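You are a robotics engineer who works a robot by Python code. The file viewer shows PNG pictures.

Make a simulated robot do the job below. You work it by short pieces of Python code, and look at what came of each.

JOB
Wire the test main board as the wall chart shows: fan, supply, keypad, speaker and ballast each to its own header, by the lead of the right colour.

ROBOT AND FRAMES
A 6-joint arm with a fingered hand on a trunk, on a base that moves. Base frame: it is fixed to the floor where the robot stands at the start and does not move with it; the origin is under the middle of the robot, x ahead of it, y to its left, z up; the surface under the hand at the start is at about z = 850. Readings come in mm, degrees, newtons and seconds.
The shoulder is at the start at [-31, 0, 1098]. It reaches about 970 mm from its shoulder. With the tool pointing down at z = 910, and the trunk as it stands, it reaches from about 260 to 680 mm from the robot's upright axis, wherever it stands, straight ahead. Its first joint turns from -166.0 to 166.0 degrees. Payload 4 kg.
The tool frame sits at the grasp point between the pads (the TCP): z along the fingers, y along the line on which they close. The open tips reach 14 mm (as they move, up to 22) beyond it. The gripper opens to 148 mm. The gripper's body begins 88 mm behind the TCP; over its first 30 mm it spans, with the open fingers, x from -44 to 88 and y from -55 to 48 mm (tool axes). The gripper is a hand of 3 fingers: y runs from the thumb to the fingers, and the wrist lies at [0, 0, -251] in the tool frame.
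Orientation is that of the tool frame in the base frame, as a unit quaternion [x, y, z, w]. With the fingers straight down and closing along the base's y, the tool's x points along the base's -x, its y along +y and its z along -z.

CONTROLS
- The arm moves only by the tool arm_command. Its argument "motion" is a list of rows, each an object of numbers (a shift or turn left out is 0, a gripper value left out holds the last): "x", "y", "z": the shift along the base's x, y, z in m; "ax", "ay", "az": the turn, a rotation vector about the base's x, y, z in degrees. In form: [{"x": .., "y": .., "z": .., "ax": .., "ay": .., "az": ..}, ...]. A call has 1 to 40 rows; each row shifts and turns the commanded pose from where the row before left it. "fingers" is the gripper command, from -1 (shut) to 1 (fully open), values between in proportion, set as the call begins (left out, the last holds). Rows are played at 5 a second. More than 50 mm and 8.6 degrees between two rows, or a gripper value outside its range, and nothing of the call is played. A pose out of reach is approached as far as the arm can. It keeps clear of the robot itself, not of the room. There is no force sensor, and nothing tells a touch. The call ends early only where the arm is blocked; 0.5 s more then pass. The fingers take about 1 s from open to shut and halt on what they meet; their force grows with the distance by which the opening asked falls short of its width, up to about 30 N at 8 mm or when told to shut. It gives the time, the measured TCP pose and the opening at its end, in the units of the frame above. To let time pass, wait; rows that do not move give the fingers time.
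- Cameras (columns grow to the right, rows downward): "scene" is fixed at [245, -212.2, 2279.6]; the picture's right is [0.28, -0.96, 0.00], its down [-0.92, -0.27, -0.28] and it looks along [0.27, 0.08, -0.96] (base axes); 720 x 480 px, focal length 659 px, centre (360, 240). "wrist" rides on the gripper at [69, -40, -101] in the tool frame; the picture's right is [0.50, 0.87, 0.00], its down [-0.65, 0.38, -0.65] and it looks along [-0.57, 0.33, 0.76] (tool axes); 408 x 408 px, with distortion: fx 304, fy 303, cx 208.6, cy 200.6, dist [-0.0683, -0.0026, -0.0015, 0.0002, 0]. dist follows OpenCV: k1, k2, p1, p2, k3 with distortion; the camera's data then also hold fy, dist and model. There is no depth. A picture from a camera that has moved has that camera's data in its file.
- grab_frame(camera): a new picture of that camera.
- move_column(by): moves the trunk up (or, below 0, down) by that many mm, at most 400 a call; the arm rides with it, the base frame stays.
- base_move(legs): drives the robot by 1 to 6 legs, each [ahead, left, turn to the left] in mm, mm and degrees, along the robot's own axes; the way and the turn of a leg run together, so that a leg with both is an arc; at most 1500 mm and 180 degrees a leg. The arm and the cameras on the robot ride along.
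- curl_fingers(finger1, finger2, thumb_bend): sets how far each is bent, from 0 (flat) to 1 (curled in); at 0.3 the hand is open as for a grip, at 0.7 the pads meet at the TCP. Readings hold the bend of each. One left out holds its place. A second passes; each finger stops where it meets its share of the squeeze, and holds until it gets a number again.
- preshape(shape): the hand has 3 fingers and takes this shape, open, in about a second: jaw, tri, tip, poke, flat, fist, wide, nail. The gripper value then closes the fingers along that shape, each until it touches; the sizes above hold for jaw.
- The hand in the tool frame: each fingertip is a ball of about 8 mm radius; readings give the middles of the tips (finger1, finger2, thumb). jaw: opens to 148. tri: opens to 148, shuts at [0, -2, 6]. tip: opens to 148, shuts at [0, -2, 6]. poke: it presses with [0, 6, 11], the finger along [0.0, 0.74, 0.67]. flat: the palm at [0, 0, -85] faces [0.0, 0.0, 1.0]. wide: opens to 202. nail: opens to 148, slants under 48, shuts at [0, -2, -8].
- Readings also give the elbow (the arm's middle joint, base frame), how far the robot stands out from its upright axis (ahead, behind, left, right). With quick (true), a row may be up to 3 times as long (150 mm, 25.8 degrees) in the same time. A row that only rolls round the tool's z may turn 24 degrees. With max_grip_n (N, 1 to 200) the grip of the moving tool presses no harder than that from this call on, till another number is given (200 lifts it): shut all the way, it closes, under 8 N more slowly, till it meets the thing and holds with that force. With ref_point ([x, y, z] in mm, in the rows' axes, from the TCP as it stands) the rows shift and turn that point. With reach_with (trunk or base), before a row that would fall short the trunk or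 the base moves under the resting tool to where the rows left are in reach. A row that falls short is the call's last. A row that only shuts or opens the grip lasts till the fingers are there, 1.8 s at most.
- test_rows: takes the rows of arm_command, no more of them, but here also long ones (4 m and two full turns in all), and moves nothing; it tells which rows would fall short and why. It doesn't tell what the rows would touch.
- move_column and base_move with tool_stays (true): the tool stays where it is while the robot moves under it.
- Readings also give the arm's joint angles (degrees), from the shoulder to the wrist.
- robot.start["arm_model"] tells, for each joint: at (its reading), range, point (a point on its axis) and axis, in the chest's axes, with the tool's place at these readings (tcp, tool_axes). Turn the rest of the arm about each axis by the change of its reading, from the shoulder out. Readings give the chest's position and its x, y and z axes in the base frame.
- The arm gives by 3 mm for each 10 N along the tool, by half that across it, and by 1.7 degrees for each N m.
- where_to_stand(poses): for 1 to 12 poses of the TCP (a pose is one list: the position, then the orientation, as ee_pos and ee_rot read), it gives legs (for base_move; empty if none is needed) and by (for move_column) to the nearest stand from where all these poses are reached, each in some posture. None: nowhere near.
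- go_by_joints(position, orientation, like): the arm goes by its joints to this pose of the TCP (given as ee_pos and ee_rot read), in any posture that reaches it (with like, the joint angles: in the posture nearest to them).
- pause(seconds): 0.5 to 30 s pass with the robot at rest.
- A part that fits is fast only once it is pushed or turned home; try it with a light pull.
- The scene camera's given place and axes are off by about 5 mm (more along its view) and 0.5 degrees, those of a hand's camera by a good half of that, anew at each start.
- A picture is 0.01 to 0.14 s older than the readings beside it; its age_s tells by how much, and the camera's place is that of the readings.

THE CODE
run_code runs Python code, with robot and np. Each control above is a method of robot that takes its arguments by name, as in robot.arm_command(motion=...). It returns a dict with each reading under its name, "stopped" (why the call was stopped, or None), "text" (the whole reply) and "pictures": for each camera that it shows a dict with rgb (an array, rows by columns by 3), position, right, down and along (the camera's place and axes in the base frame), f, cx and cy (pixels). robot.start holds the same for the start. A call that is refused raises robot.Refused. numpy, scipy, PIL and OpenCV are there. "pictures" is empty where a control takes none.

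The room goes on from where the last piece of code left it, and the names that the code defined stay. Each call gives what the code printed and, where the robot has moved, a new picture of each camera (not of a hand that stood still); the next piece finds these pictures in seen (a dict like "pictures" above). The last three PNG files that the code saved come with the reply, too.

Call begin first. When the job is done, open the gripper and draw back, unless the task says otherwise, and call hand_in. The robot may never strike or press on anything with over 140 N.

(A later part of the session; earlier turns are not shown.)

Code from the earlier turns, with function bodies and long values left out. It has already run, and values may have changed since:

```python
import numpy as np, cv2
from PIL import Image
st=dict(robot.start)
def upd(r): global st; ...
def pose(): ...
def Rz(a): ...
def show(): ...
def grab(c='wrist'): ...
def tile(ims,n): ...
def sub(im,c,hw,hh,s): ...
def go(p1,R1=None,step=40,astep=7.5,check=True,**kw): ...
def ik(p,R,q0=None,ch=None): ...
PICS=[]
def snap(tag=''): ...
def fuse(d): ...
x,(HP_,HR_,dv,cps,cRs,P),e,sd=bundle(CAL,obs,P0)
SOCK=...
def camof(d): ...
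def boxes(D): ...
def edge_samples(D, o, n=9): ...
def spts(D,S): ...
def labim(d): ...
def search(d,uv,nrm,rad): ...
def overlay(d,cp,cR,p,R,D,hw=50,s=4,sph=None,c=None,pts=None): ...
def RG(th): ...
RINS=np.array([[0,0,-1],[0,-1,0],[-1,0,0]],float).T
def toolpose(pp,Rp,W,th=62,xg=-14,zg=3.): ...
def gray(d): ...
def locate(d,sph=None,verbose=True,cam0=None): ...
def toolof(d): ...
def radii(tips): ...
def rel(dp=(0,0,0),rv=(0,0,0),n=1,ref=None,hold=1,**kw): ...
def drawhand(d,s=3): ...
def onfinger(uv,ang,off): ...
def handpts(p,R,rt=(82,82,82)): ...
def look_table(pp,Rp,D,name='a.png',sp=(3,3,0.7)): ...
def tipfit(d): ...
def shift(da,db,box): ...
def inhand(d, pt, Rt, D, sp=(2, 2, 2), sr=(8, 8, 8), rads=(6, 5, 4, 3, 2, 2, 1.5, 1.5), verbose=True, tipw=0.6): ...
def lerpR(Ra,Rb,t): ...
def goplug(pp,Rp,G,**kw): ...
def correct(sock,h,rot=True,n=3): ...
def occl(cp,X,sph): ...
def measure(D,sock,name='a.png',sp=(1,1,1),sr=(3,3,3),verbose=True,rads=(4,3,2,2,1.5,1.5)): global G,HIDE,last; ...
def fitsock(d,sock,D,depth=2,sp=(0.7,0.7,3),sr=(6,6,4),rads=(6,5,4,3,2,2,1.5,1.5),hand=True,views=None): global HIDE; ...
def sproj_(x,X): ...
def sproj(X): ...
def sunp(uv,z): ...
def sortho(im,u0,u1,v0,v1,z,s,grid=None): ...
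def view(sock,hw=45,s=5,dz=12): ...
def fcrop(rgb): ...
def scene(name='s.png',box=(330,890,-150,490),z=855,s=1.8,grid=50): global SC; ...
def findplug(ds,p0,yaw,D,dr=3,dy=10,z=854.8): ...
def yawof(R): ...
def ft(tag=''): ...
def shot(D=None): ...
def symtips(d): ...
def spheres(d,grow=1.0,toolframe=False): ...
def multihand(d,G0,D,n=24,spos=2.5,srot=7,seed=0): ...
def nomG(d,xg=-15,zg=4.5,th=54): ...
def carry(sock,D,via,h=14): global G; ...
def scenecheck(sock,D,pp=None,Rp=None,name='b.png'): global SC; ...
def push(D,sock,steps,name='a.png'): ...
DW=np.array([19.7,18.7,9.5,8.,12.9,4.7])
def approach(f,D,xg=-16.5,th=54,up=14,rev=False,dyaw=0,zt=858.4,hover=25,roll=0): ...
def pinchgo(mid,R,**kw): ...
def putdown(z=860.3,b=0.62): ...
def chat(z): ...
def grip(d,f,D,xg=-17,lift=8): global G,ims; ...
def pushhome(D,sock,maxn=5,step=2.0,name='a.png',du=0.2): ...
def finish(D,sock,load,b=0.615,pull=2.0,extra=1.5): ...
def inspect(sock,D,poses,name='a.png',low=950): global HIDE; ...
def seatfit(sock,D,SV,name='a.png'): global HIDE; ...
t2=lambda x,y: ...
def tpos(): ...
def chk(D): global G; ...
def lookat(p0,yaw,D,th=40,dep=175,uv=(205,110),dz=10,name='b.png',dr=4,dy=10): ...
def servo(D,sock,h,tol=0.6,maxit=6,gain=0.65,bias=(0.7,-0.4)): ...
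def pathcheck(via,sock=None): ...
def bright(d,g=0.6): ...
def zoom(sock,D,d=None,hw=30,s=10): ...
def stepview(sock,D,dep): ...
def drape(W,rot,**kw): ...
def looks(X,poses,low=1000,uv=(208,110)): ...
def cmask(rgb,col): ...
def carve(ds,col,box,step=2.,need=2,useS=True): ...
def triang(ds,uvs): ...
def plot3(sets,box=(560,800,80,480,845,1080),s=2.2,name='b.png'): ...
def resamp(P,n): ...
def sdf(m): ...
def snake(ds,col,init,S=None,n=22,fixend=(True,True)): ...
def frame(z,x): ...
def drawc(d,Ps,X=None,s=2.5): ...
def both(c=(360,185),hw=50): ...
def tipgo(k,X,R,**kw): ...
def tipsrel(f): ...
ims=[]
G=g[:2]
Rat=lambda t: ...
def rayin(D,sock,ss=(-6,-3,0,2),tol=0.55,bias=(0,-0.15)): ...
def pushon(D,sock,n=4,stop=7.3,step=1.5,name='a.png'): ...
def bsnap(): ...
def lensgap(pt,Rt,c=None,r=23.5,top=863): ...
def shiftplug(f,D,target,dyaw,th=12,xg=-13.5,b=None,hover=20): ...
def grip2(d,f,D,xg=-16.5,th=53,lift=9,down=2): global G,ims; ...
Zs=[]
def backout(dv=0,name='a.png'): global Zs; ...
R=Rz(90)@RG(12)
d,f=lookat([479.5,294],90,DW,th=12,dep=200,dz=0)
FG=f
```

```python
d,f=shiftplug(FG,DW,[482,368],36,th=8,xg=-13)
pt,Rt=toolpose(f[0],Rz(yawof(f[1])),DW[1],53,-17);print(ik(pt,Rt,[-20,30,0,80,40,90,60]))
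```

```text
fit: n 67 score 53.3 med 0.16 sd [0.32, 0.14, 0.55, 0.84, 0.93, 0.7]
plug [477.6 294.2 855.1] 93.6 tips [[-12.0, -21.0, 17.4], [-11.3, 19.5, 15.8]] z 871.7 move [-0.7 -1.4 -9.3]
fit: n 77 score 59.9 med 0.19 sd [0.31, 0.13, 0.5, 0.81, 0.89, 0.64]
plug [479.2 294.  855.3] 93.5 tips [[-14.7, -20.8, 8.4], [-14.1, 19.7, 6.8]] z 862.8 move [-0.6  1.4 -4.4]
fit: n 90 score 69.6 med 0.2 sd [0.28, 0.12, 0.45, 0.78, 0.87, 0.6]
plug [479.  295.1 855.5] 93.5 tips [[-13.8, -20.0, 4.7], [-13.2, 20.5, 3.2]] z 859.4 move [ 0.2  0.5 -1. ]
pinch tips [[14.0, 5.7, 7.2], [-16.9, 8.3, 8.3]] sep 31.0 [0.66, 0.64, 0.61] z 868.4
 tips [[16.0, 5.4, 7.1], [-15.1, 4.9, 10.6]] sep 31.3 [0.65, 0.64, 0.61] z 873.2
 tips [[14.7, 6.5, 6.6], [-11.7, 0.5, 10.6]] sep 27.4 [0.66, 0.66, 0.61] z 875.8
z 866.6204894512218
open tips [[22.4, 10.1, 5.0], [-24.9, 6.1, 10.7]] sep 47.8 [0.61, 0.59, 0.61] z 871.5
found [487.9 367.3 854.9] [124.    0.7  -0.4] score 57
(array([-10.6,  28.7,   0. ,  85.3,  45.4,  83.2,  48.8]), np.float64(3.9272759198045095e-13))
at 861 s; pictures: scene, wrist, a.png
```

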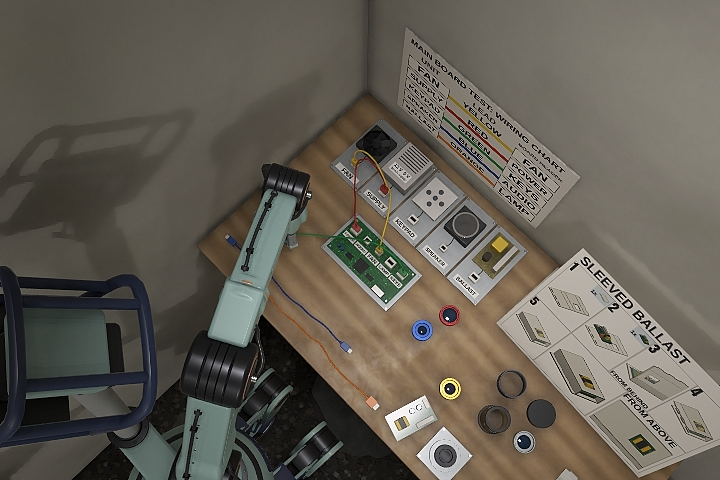

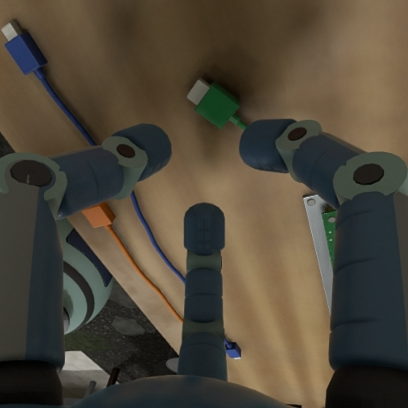

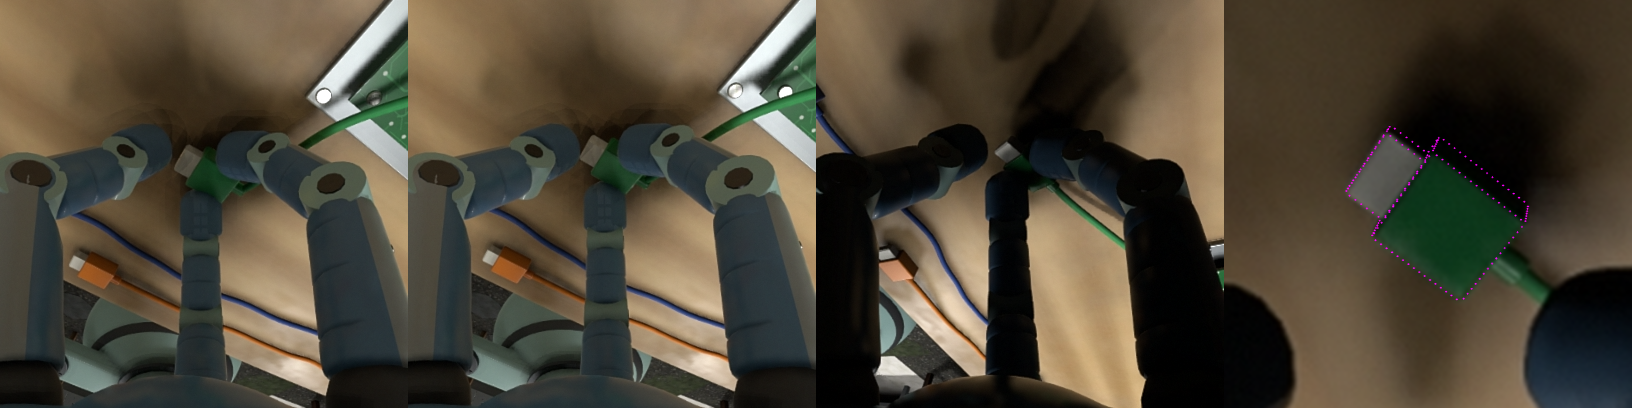

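```python
rel([0,0,40],n=2)
go(pt+[-10,10,90],Rt,astep=6)
d,f=approach(f,DW,xg=-16.5,th=53);show()
```

```text
fit: n 57 score 48.4 med 0.14 sd [0.53, 0.13, 0.59, 0.81, 0.85, 0.82]
plug [488.  367.7 854.4] 124.2 tips [[-13.6, -20.8, 21.0], [-14.3, 20.1, 20.9]] z 875.4 move [  1.1  -2.3 -13. ]
fit: n 77 score 67.3 med 0.12 sd [0.48, 0.12, 0.49, 0.63, 0.67, 0.61]
plug [488.1 367.8 854.3] 123.6 tips [[-15.6, -21.8, 8.4], [-16.8, 19.1, 8.2]] z 862.5 move [-1.  -0.9 -4.1]
fit: n 73 score 64.3 med 0.12 sd [0.48, 0.12, 0.49, 0.63, 0.7, 0.61]
plug [487.7 367.3 854.2] 123.3 tips [[-16.1, -19.6, 6.2], [-17.4, 21.3, 6.1]] z 860.1 move [ 0.5  0.8 -1.7]
pos [495.7 355.1 873.9] x [0.827, 0.562, -0.006] y [0.334, -0.5, -0.799] z [-0.452, 0.659, -0.601] w 31.3 bend [0.61, 0.61, 0.62]
  q [-11.0, 28.5, 0.0, 84.7, 45.2, 83.8, 49.6] out [599.0, 317.0, 357.0, 260.0] elbow [ 315.2  125.4 1194.9]
at 868 s; pictures: scene, wrist, a.png
```

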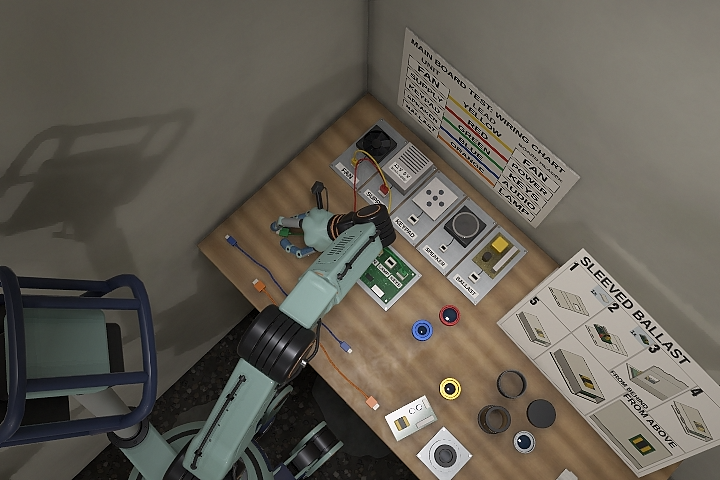

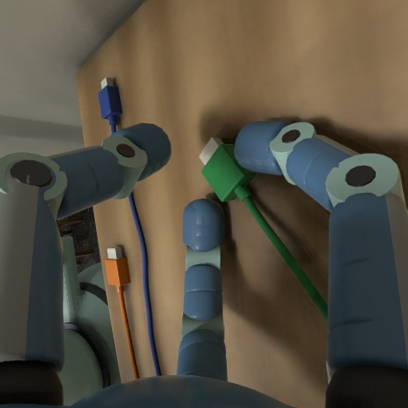

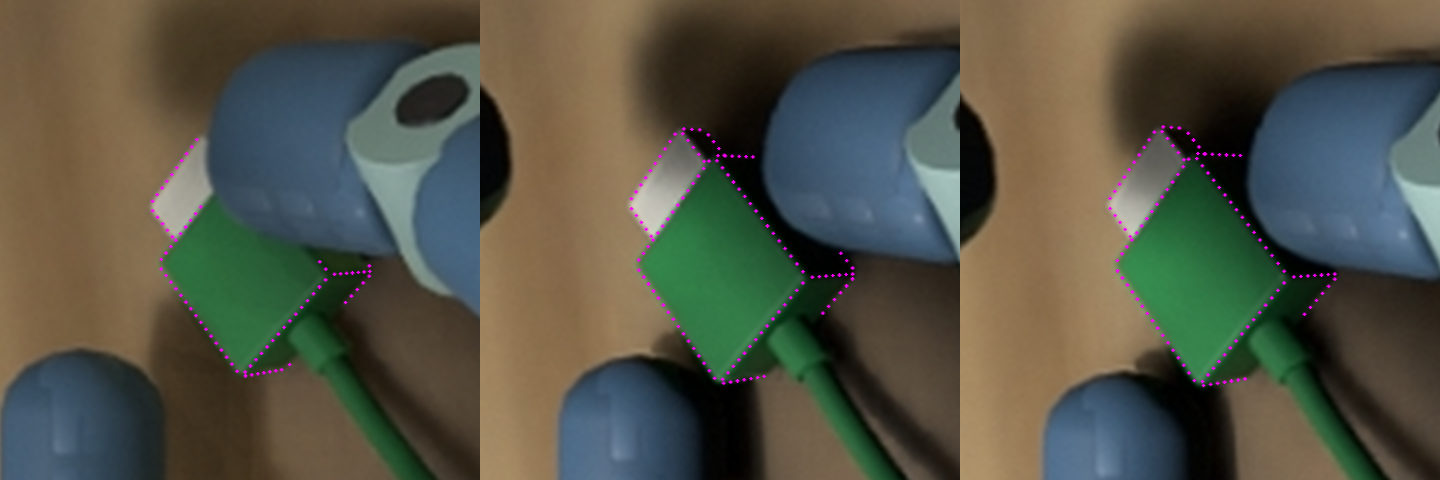

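```python
g=grip2(d,f,DW,xg=-17)
```

```text
down tips [[21.1, 10.6, 5.7], [-21.7, 10.9, 6.0]] sep 42.8 [0.62, 0.61, 0.62] z 871.1
touch tips [[18.7, 12.5, 4.6], [-14.6, 12.4, 3.0]] sep 33.3 [0.63, 0.65, 0.62] z 871.1
    plug [490.2 365.6 853.9] [125.3   0.2   0.4] [[-15.4, -16.8, 4.3], [-16.0, 16.5, 5.3]] 52
down tips [[17.7, 10.2, 5.6], [-13.8, 9.9, 5.9]] sep 31.5 [0.63, 0.65, 0.62] z 870.3
medium tips [[12.9, 9.6, 6.2], [-18.5, 4.5, 9.0]] sep 31.9 [0.66, 0.63, 0.62] z 869.7
    plug [488.5 363.4 854.2] [125.5   0.5   0.5] [[-10.9, -14.9, 4.1], [-5.0, 16.4, 6.4]] 7
Traceback (most recent call last):
  File "code177", line 1, in <module>
    g=grip2(d,f,DW,xg=-17)
  File "code165", line 13, in grip2
    if abs(t[0,1]-t[1,1])>3.5: Image.fromarray(tile(ims,3)).save('a.png');raise RuntimeError('uneven pinch')
                                                                          ^^^^^^^^^^^^^^^^^^^^^^^^^^^^^^^^^^
RuntimeError: uneven pinch
at 873 s; pictures: scene, wrist, a.png
```

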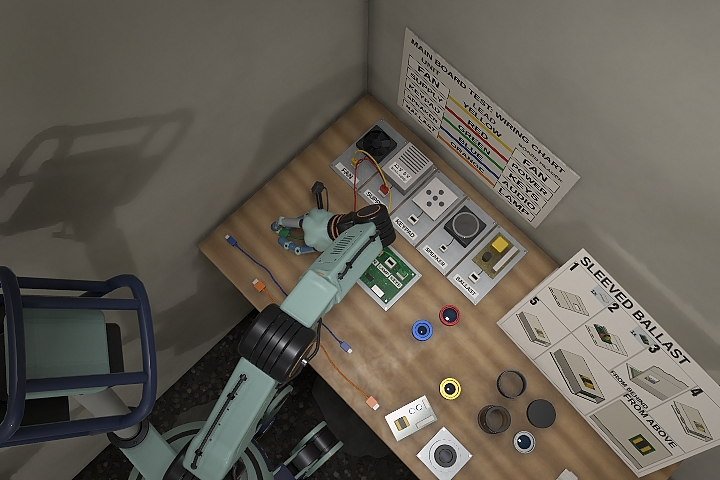

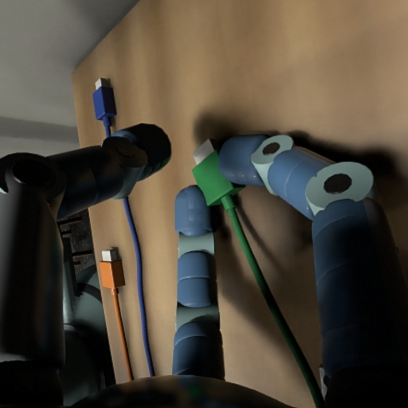

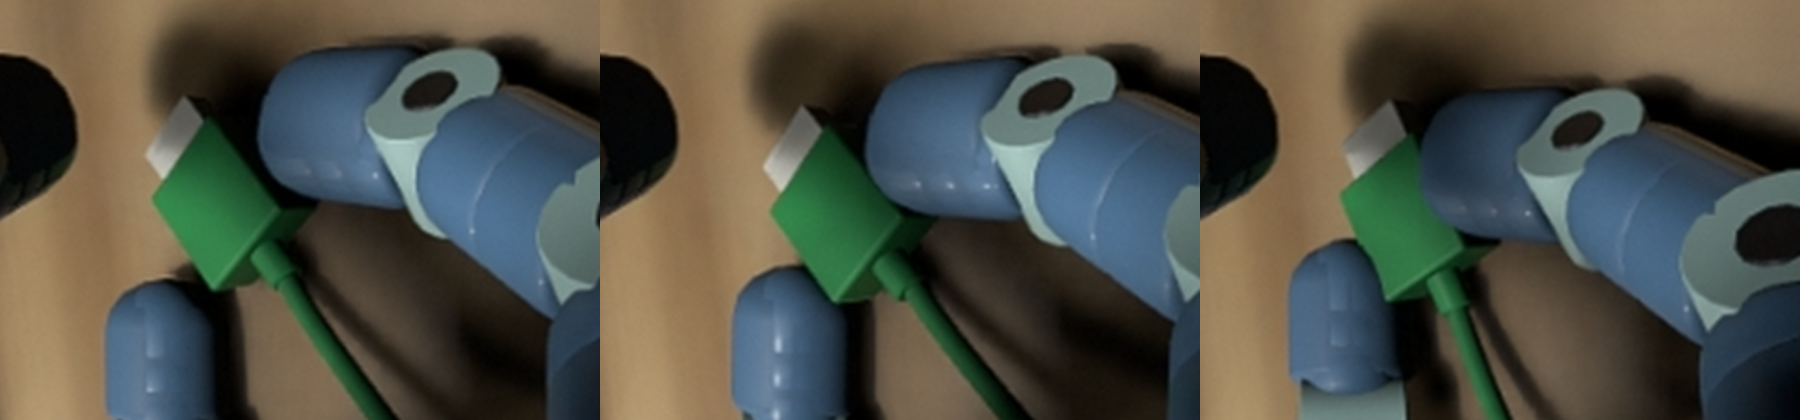

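```python
upd(robot.curl_fingers(finger1=0.615,finger2=0.615));ft('open')
rel([0,0,5],n=2,hold=2);ft();d=snap();fuse(d)
f=findplug([d],f[0][:2],yawof(f[1]),DW,dr=2,dy=6);print(((tipfit(d)-f[0])@f[1]).round(1),tipfit(d)[:2,2])
Image.fromarray(overlay(d,*camof(d),f[0],f[1],DW,60,6,spheres(d,0))).save('a.png');show()
```

```text
open tips [[20.2, 12.0, 6.8], [-14.9, 6.9, 10.6]] sep 35.7 [0.62, 0.63, 0.62] z 871.7
 tips [[23.6, 14.0, 4.2], [-21.8, 7.5, 8.6]] sep 46.1 [0.6, 0.61, 0.62] z 873.0
found [489.4 370.7 854.5] [122.   -0.4  -0.5] score 60
[[-21.7 -21.9   4.8]
 [-16.   23.7   7.9]
 [  2.2   2.3  33.7]] [859.3 862.1]
pos [498.  354.5 873. ] x [0.827, 0.562, -0.004] y [0.336, -0.499, -0.799] z [-0.451, 0.659, -0.601] w 29.9 bend [0.6, 0.61, 0.62]
  q [-10.9, 28.7, 0.0, 84.5, 45.2, 83.8, 49.5] out [600.0, 317.0, 357.0, 260.0] elbow [ 316.2  127.3 1195.6]
at 876 s; pictures: scene, wrist, a.png
```

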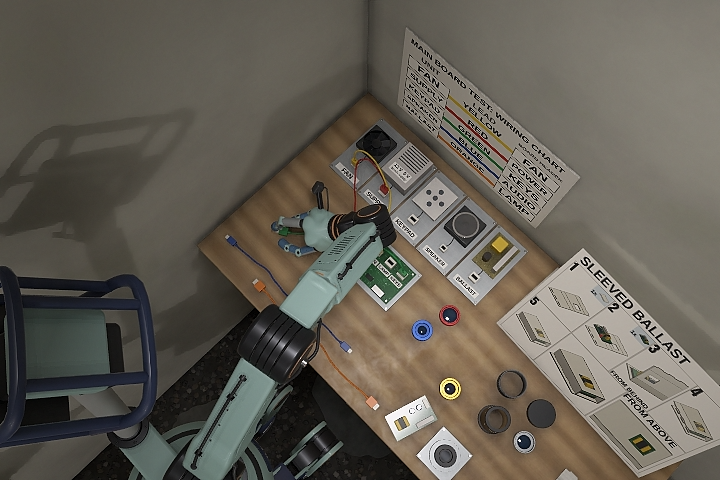

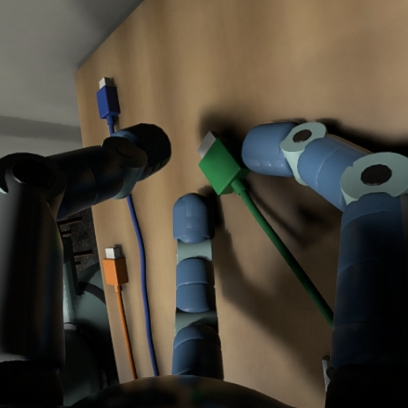

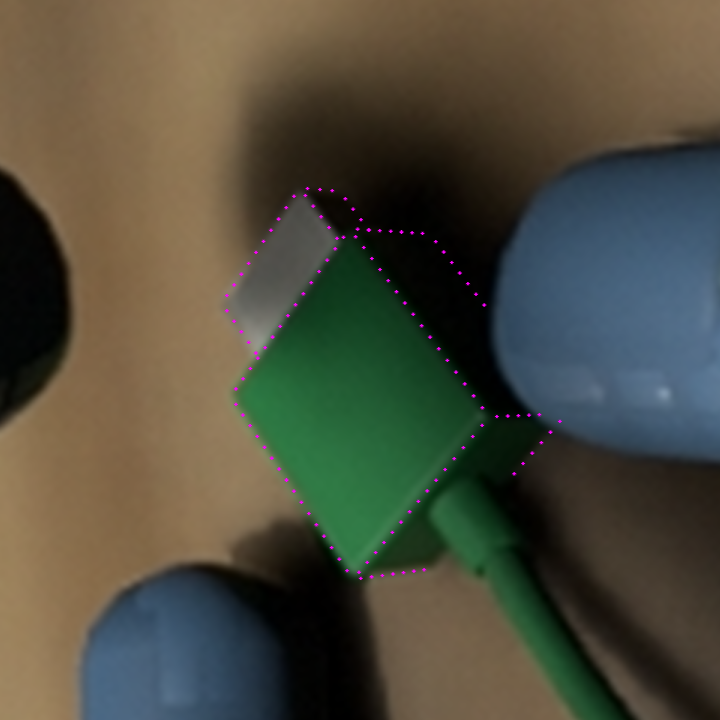

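```python
rel([0,0,10],n=3)
d,f=approach(f,DW,xg=-16.5,th=49,hover=0,zt=859.0);ft();print(tipfit(d)[:2])
```

```text
fit: n 34 score 30.2 med 0.1 sd [0.67, 0.23, 0.62, 0.86, 0.94, 1.43]
plug [487.  372.1 854.9] 119.9 tips [[-18.1, -24.7, 20.6], [-18.8, 17.4, 19.6]] z 874.9 move [ -4.2  -0.1 -11.9]
fit: n 19 score 14.9 med 0.17 sd [0.84, 0.29, 0.63, 0.89, 0.95, 2.14]
plug [491.  374.4 854.7] 120.5 tips [[-16.4, -16.6, 7.5], [-16.8, 25.5, 6.6]] z 861.7 move [ 3.7  2.4 -2.7]
fit: n 18 score 12.9 med 0.19 sd [0.78, 0.26, 0.63, 0.91, 0.95, 2.17]
plug [493.1 377.9 854.6] 123.7 tips [[-18.2, -15.7, 5.0], [-16.2, 26.4, 4.1]] z 859.0 move [ 4.   3.6 -0. ]
 tips [[21.4, 12.1, 5.4], [-20.7, 12.3, 6.3]] sep 42.1 [0.61, 0.61, 0.62] z 872.0
[[516.2 371.5 859.4]
 [480.2 349.8 858.6]]
at 881 s; pictures: scene, wrist, a.png
```

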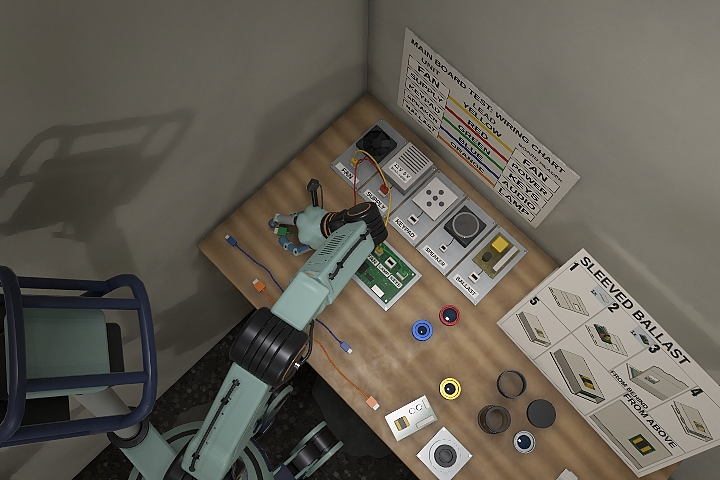

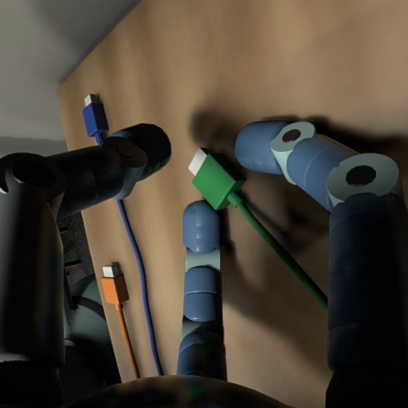

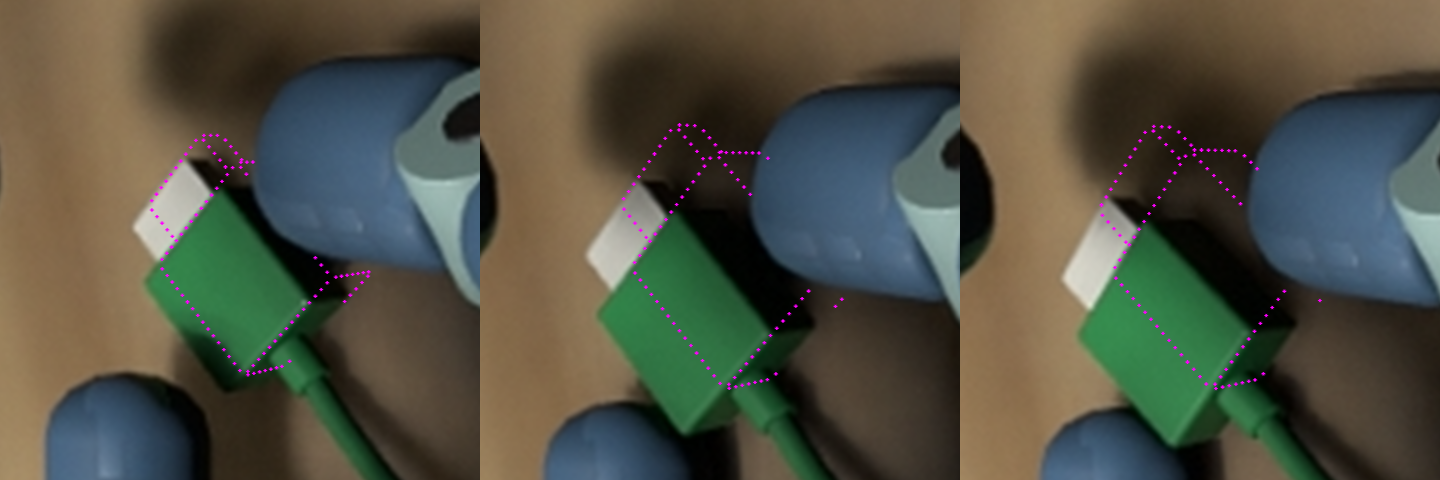

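```python
def recenter(f,D,xg=-16.5,zt=859.0,dr=4):
    d=snap();fuse(d);f=findplug([d],f[0][:2],yawof(f[1]),D,dr=dr,dy=7)
    p,R=pose();hd=np.degrees(np.arctan2(R[0,0],-R[1,0]));dy=(yawof(f[1])-hd+180)%360-180
    mid=tipfit(d)[:2].mean(0);want=f[0]+Rz(yawof(f[1]))@np.array([xg,0,0]);want[2]=zt
    print('tips',((tipfit(d)-f[0])@f[1])[:2].round(1).tolist(),'move',want-mid,'dyaw',round(dy,1))
    Image.fromarray(overlay(d,*camof(d),f[0],f[1],D,60,5,spheres(d,0))).save('a.png')
    return d,f,want-mid,dy,mid
d,f,e,dy,mid=recenter((np.array([487,370,854.8]),Rz(126)),DW)
```

```text
found [484.6 371.9 854.6] [126.3  -0.2   0.3] score 70
tips [[-19.1, -25.2, 5.0], [-15.3, 16.7, 3.9]] move [-3.9 -2.  -0. ] dyaw 4.4
at 881 s; pictures: a.png
```

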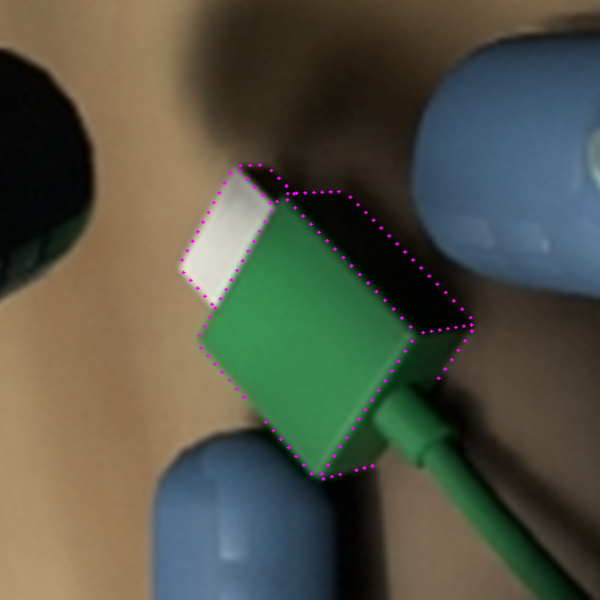

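```python
rel([0,0,1.5]);rel(e*[1,1,0],[0,0,dy*0.7],n=3,ref=mid-pose()[0],hold=2);ft()
d,f,e,dy,mid=recenter(f,DW,dr=2)
```

```text
tips [[21.4, 12.1, 5.4], [-20.7, 12.3, 6.3]] sep 42.1 [0.61, 0.61, 0.62] z 872.5
found [486.3 371.2 854.1] [125.9  -0.3  -0.6] score 64
tips [[-17.8, -20.3, 6.4], [-16.4, 21.7, 5.9]] move [ 0.2  1.  -1.1] dyaw 1.1
at 883 s; pictures: scene, wrist, a.png
```

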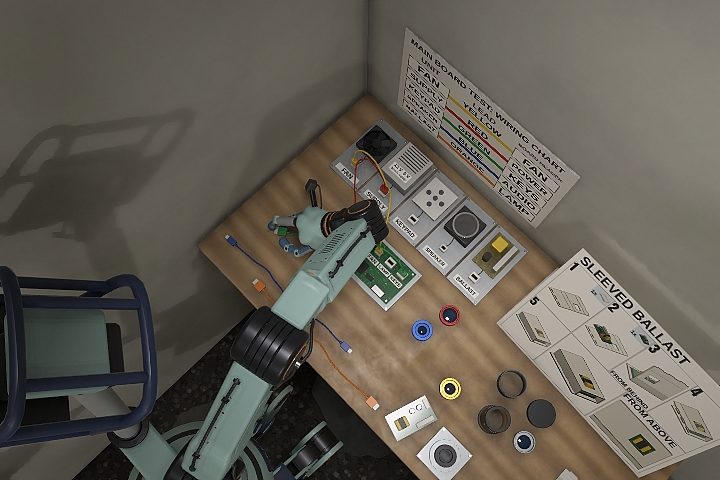

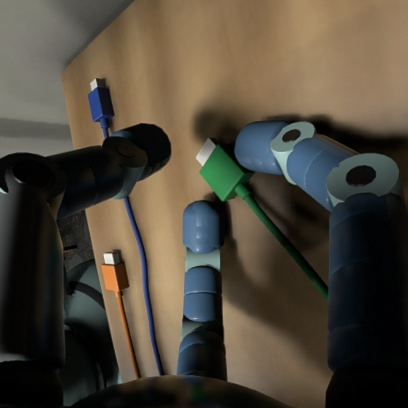

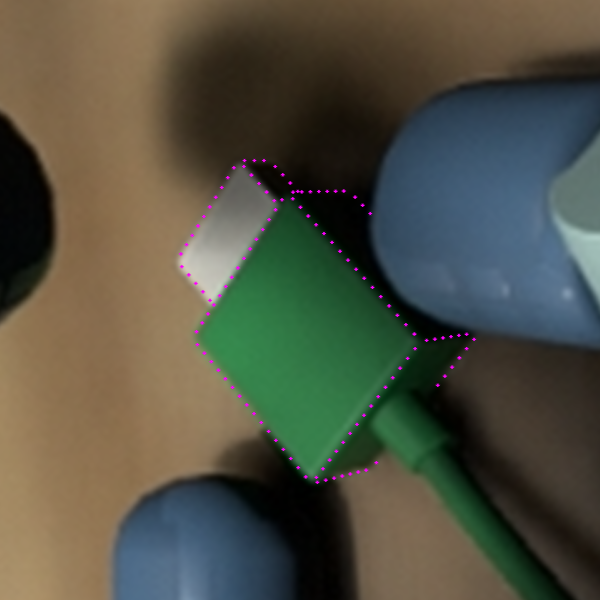

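```python
def grip3(d,f,D,xg=-16.5,th=49,lift=9):
    global G,ims
    wide=D[1]>16;b0=0.645 if wide else 0.66;ims=[]
    mid=tipfit(d)[:2].mean(0);want=f[0]+Rz(yawof(f[1]))@np.array([xg-1,0,0]);want[2]=860.0
    e=want-mid
    if np.linalg.norm(e)>1.2: rel(e*0.7,hold=2)
    upd(robot.curl_fingers(finger1=b0-.008,finger2=b0-.008));ft('near');f2=tipsrel(f)
    d=PICS[-1];z=tipfit(d)[:2,2].mean();rel([0,0,857.2-z],n=2,hold=2);ft('down');f2=tipsrel(f2)
    upd(robot.curl_fingers(finger1=b0+.035,finger2=b0+.035));ft('medium');shot()
    t=np.array(st['fingertips'])
    if abs(t[0,1]-t[1,1])>3.5: Image.fromarray(tile(ims,3)).save('a.png');raise RuntimeError('uneven pinch')
    rel([0,0,lift],n=4,hold=2);ft('up');shot()
    upd(robot.curl_fingers(finger1=b0+.067,finger2=b0+.067));ft('full');d=shot()
    g=multihand(d,nomG(d,xg,4.5,th),D);G=g[:2]
    ims.append(overlay(d,HP_,HR_,g[0],g[1],D,50,6,spheres(d,0,True))[90:510])
    Image.fromarray(tile(ims,3)).save('a.png');return g
g=grip3(d,f,DW)
```

```text
near tips [[18.2, 11.1, 5.6], [-17.6, 10.7, 6.1]] sep 35.8 [0.63, 0.63, 0.62] z 872.6
    plug [485.8 371.2 853.7] [125.3  -0.5  -0.1] [[-17.1, -17.7, 7.7], [-16.1, 18.1, 7.6]] 56
down tips [[18.2, 11.1, 5.6], [-18.4, 10.2, 6.3]] sep 36.6 [0.63, 0.63, 0.62] z 869.6
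    plug [484.6 371.  853.7] [124.3  -0.6  -0.3] [[-17.0, -18.4, 4.4], [-16.2, 18.3, 4.6]] 60
medium tips [[11.6, 3.8, 7.5], [-17.7, 6.6, 9.6]] sep 29.5 [0.67, 0.63, 0.62] z 869.6
up tips [[11.6, 3.8, 7.5], [-17.7, 6.6, 9.6]] sep 29.5 [0.67, 0.62, 0.62] z 879.0
full tips [[14.3, 3.4, 8.1], [-15.7, 5.7, 7.2]] sep 30.1 [0.66, 0.64, 0.62] z 878.8
fit: n 59 score 45.3 med 0.24 sd [0.47, 0.22, 0.84, 0.92, 1.44, 0.99]
in hand: tips [[-15.1, -15.2, 3.9], [-16.9, 14.8, 4.4], [1.9, -2.3, 26.1]] theta 48.9 x_t [-0.012, -0.998, -0.054]
at 888 s; pictures: scene, wrist, a.png
```

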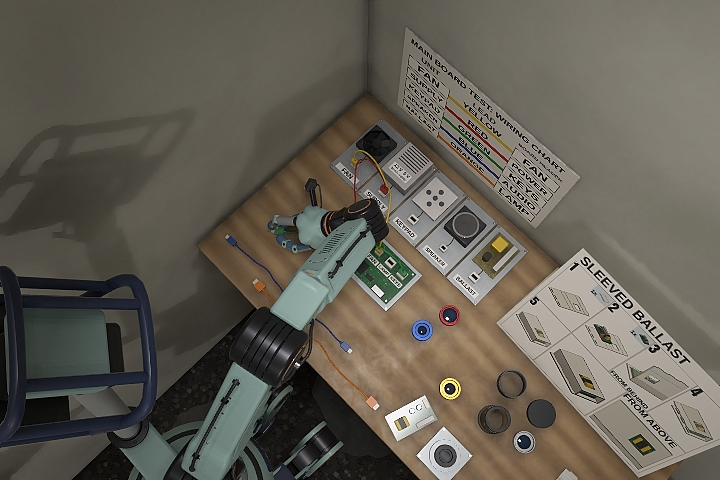

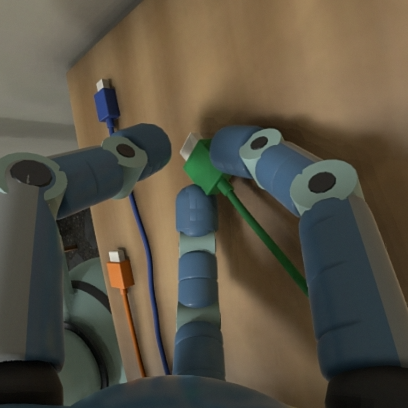

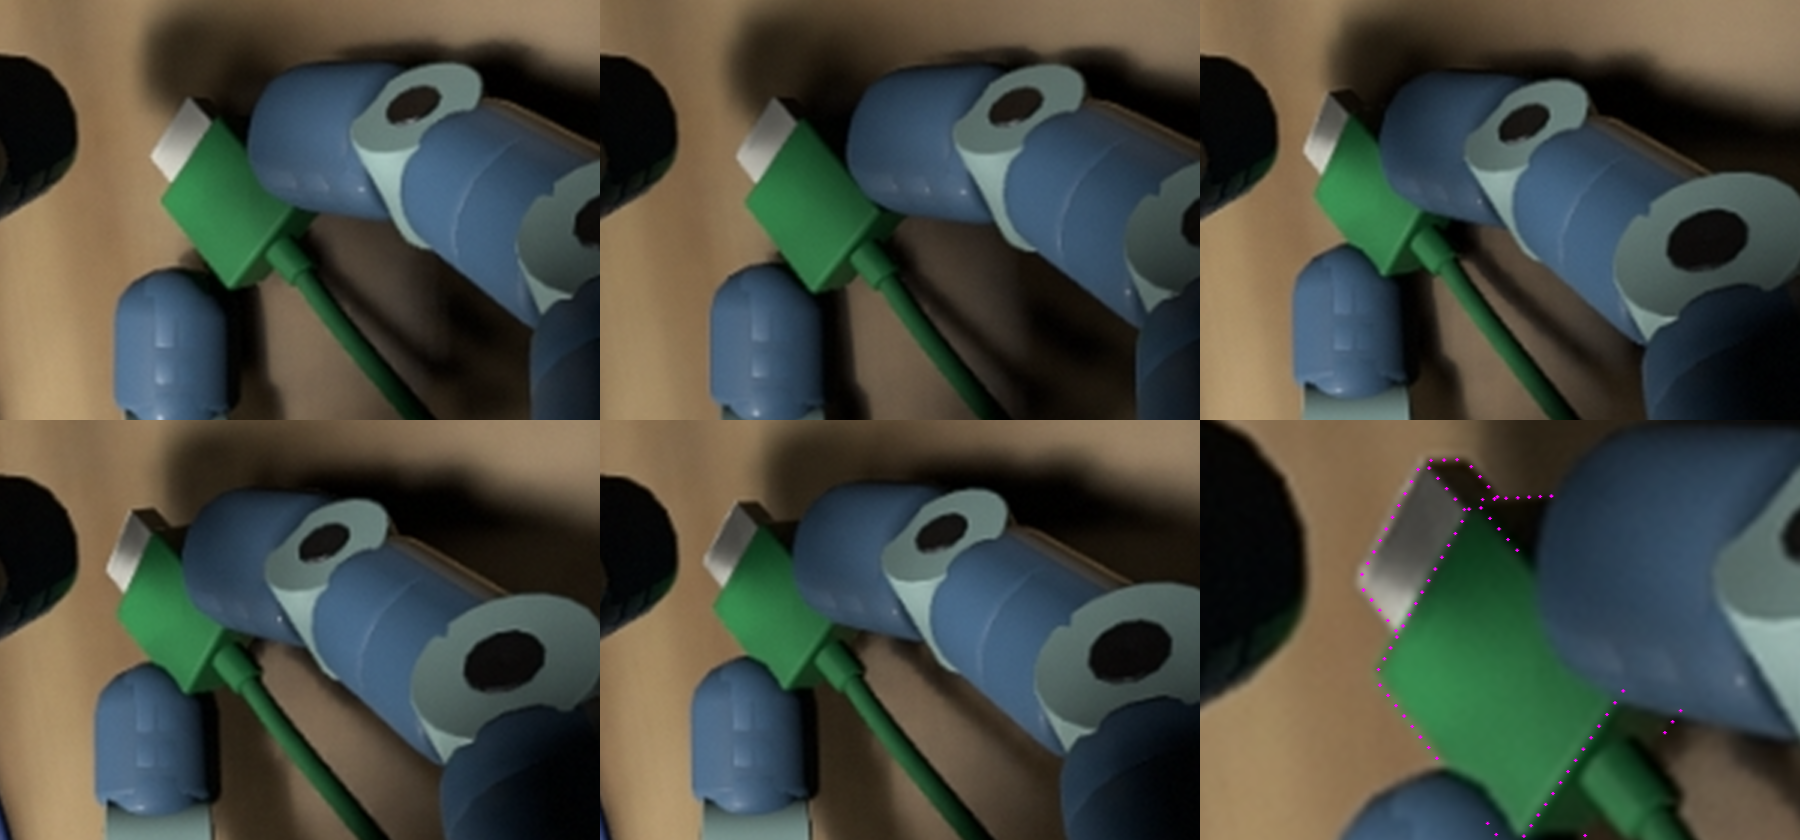

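```python
via=[(0,[494,360,885]),(0.3,[530,320,940]),(0.6,[580,260,995]),(0.85,[640,195,1015]),(1,[700,150,1005])]
pathcheck(via+[(1,[715,148,905])],'key')
p,R=pose();R0c=R@G[1];Zs=[]
for t,pos in via:
    goplug(pos,lerpR(R0c,RINS,t),G,step=12,astep=4)
    if t>0.5: bsnap()
Zs.append(cv2.resize(sub(grab('scene')['rgb'],(395,225),60,60,4),(408,408)))
Image.fromarray(tile(Zs,4)).save('a.png');g=chk(DW)
```

```text
0 [494 360 885] [-11.0, 26.0, 0.0, 82.0, 42.0, 85.0, 53.0] 0.0 [877. 370. 678.]
0.3 [530 320 940] [-15.0, 17.0, 0.0, 77.0, 21.0, 80.0, 50.0] 0.0 [938. 367. 650.]
0.6 [580 260 995] [-18.0, 8.0, 0.0, 78.0, 1.0, 70.0, 41.0] 0.0 [1001.  341.  624.]
0.85 [ 640  195 1015] [-15.0, 3.0, 0.0, 87.0, -12.0, 50.0, 31.0] 0.0 [1011.  290.  661.]
1 [ 700  150 1005] [-10.0, 4.0, 0.0, 91.0, -18.0, 32.0, 24.0] 0.0 [995. 245. 710.]
1 [715 148 905] [-9.0, 12.0, 0.0, 98.0, -27.0, 19.0, 34.0] 0.0 [895. 243. 725.]
1 [721. 173. 867.] [-12.0, 16.0, 0.0, 98.0, -41.0, 17.0, 49.0] 0.0 [858. 268. 731.]
fit: n 51 score 35.1 med 0.33 sd [0.51, 0.24, 0.88, 1.0, 1.98, 1.14]
in hand: tips [[-15.9, -15.4, 4.1], [-17.4, 14.7, 4.4], [0.6, -2.5, 26.6]] theta 50.3 x_t [-0.021, -0.999, -0.048]
 tips [[14.3, 3.4, 8.1], [-15.7, 5.7, 7.2]] sep 30.1 [0.66, 0.64, 0.62] z 1024.2
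at 897 s; pictures: scene, wrist, a.png
```

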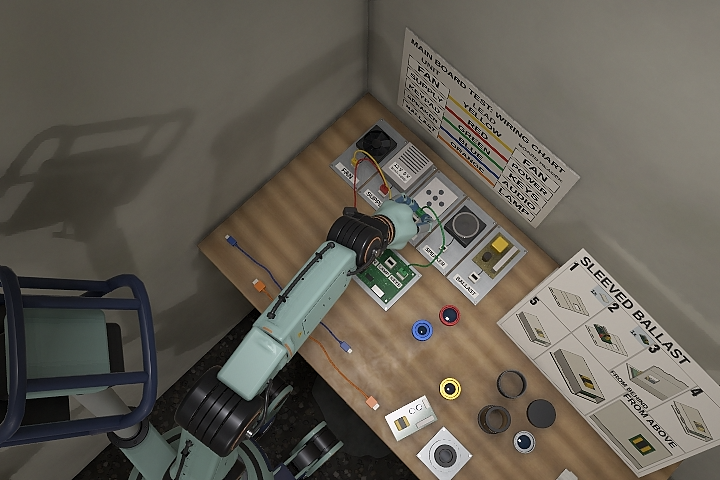

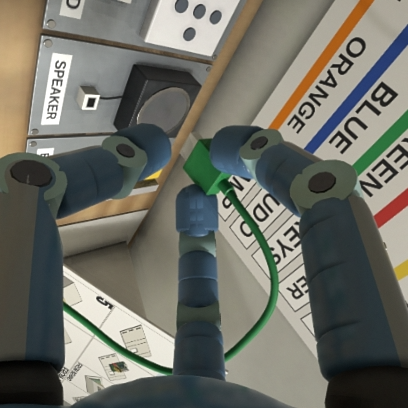

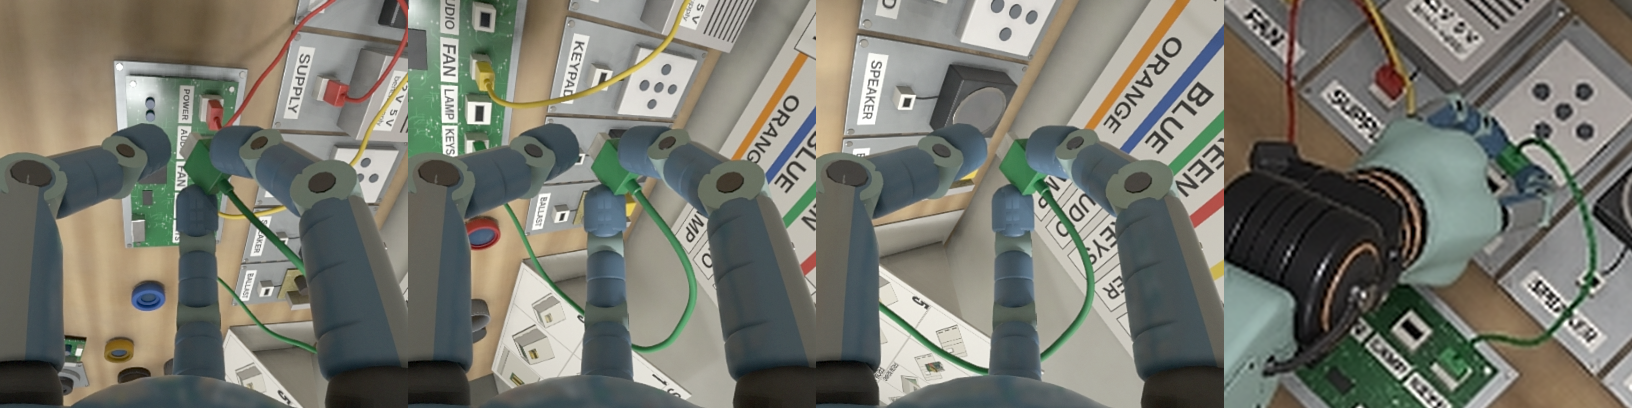

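```python
Zs=[]
for pos in ([714,146,955],[718,146,900],[721,160,893]):
    goplug(pos,RINS,G,step=10,astep=3);bsnap()
goplug(SOCK['key']+[0,0,8+14],RINS,G,step=8,astep=3);bsnap()
measure(DW,'key',sp=(2,2,2),sr=(5,5,5));Image.fromarray(tile(Zs,4)).save('b.png');show()
```

```text
locate: n 73 in 65 med 0.13 corr [0.44, 0.0, -0.5, 0.05, -0.04, -0.02] sd [0.08, 0.06, 0.09]
fit: n 45 score 34.1 med 0.27 sd [0.53, 0.23, 0.83, 1.01, 1.97, 1.06]
in hand: tips [[-15.4, -15.5, 3.4], [-17.4, 14.5, 4.3], [0.6, -2.9, 26.4]] theta 51.1 x_t [-0.004, -0.997, -0.071]
nose-socket [-1.18, 0.65, 13.69] turn [-1.3, 1.0, -1.6] score 34 nloc 65 tool [707.2, 174.9, 908.5] G [-1.0, -2.8, 22.8]
pos [706.6 175.7 909. ] x [0.042, 0.999, 0.026] y [0.767, -0.049, 0.64] z [0.641, -0.008, -0.768] w 16.2 bend [0.66, 0.64, 0.62]
  q [-11.3, 14.1, 0.0, 96.1, -28.6, 20.1, 37.0] out [657.0, 317.0, 357.0, 260.0] elbow [ 241.8  112.7 1255.7]
at 902 s; pictures: scene, wrist, a.png, b.png
```

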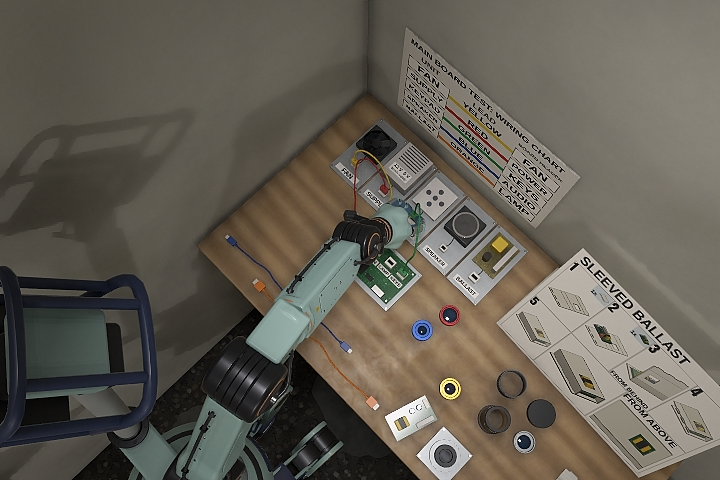

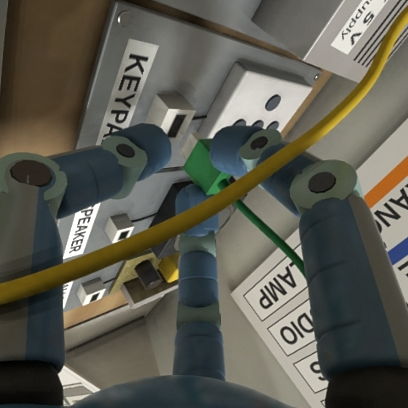

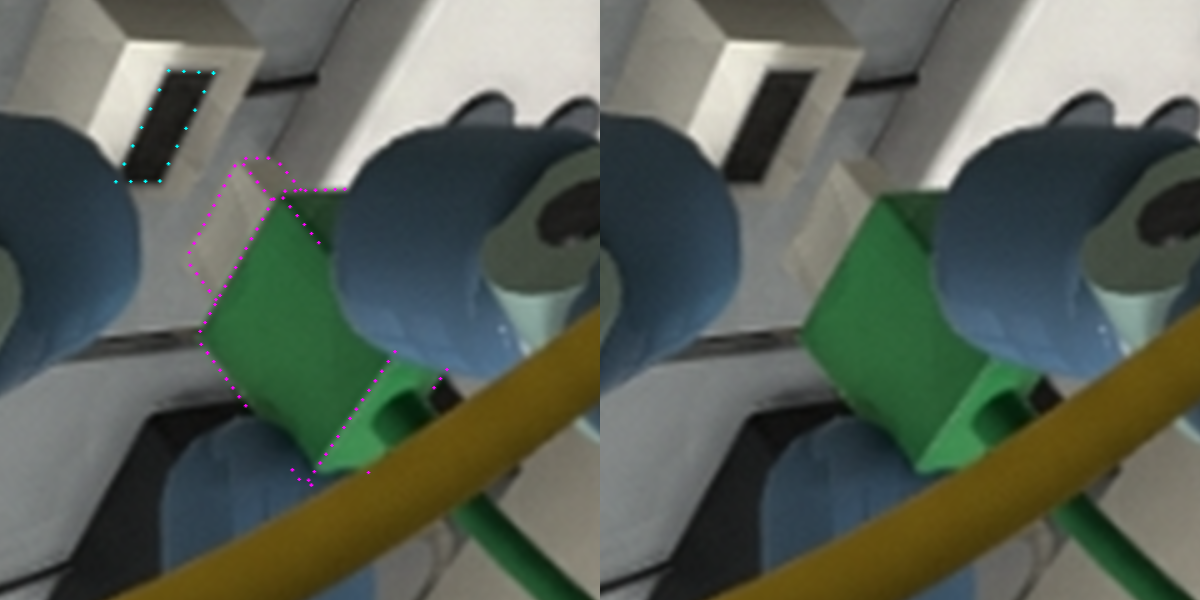

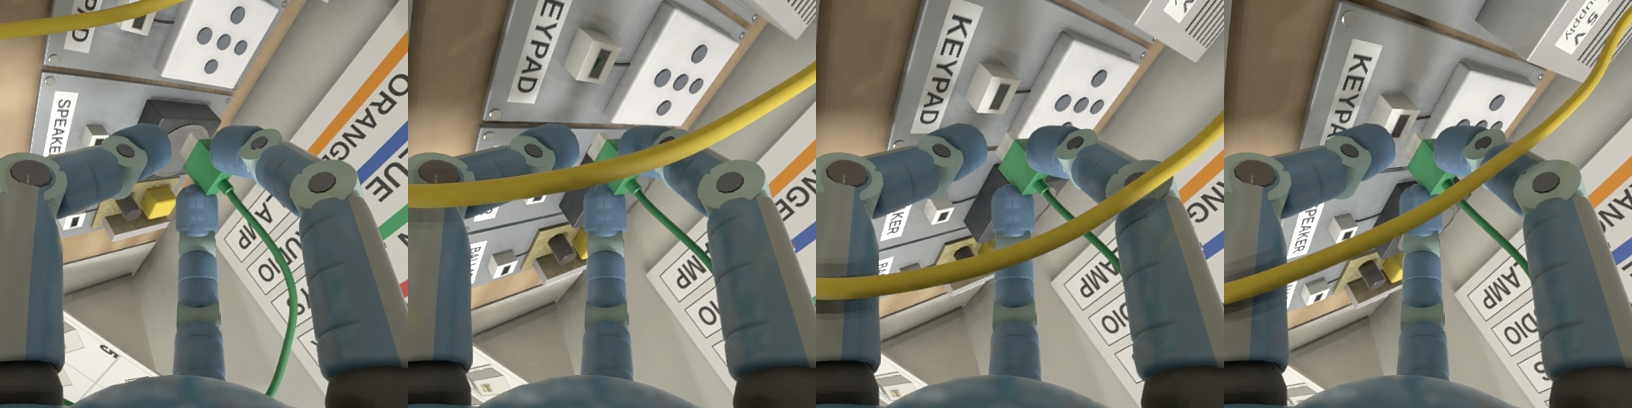

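```python
correct('key',7,n=3);measure(DW,'key',None,verbose=False,sr=(2,2,2),sp=(.6,.6,.6))
Zs=rayin(DW,'key',(-5,0.5),tol=0.6,bias=(0.2,-0.1));z_start=last['p'][2]
for dp in ([0.9,-0.5,-1.0],):
    rel(dp,n=2,hold=2);measure(DW,'key',None,verbose=False,sr=(2,2,2),sp=(.5,.5,.5));Zs.append(zoom('key',DW));ft()
Image.fromarray(tile(Zs,3)).save('a.png')
```

```text
nose-socket [-0.28, -0.52, 8.06] turn [0.1, -0.3, 0.7] score 25 nloc 47 tool [708.9, 174.8, 903.0] G [-1.0, -2.9, 22.7]
nose-socket [-2.44, 1.43, 3.74] turn [0.2, -0.8, 0.6] score 23 nloc 35 tool [706.9, 176.5, 899.0] G [-0.8, -3.1, 22.9]
nose-socket [-2.43, 1.41, 4.02] turn [0.4, -1.1, 0.6] score 28 nloc 35 tool [707.0, 176.4, 899.3] G [-0.8, -3.2, 22.9]
nose-socket [-3.52, 2.6, 2.92] turn [0.4, -1.1, 0.5] score 20 nloc 35 tool [705.8, 177.6, 898.2] G [-0.7, -3.1, 22.9]
 s -5 ray [ 0.7 -0.5 -0.6]
nose-socket [0.29, 0.74, -0.58] turn [0.2, -1.0, 0.5] score 13 nloc 29 tool [709.5, 175.5, 894.7] G [-0.5, -3.0, 23.0]
nose-socket [0.4, 0.37, 0.76] turn [0.1, -0.4, 0.5] score 30 nloc 46 tool [709.4, 175.4, 895.8] G [-0.8, -2.8, 22.9]
 s 0.5 ray [ 0.7 -0.5 -0.6]
nose-socket [1.31, -0.47, -0.66] turn [0.3, -0.8, 0.4] score 16 nloc 36 tool [710.5, 174.5, 894.5] G [-0.7, -3.0, 23.0]
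 tips [[14.3, 3.4, 8.1], [-15.7, 5.7, 7.2]] sep 30.1 [0.66, 0.64, 0.62] z 894.6
at 909 s; pictures: scene, wrist, a.png
```

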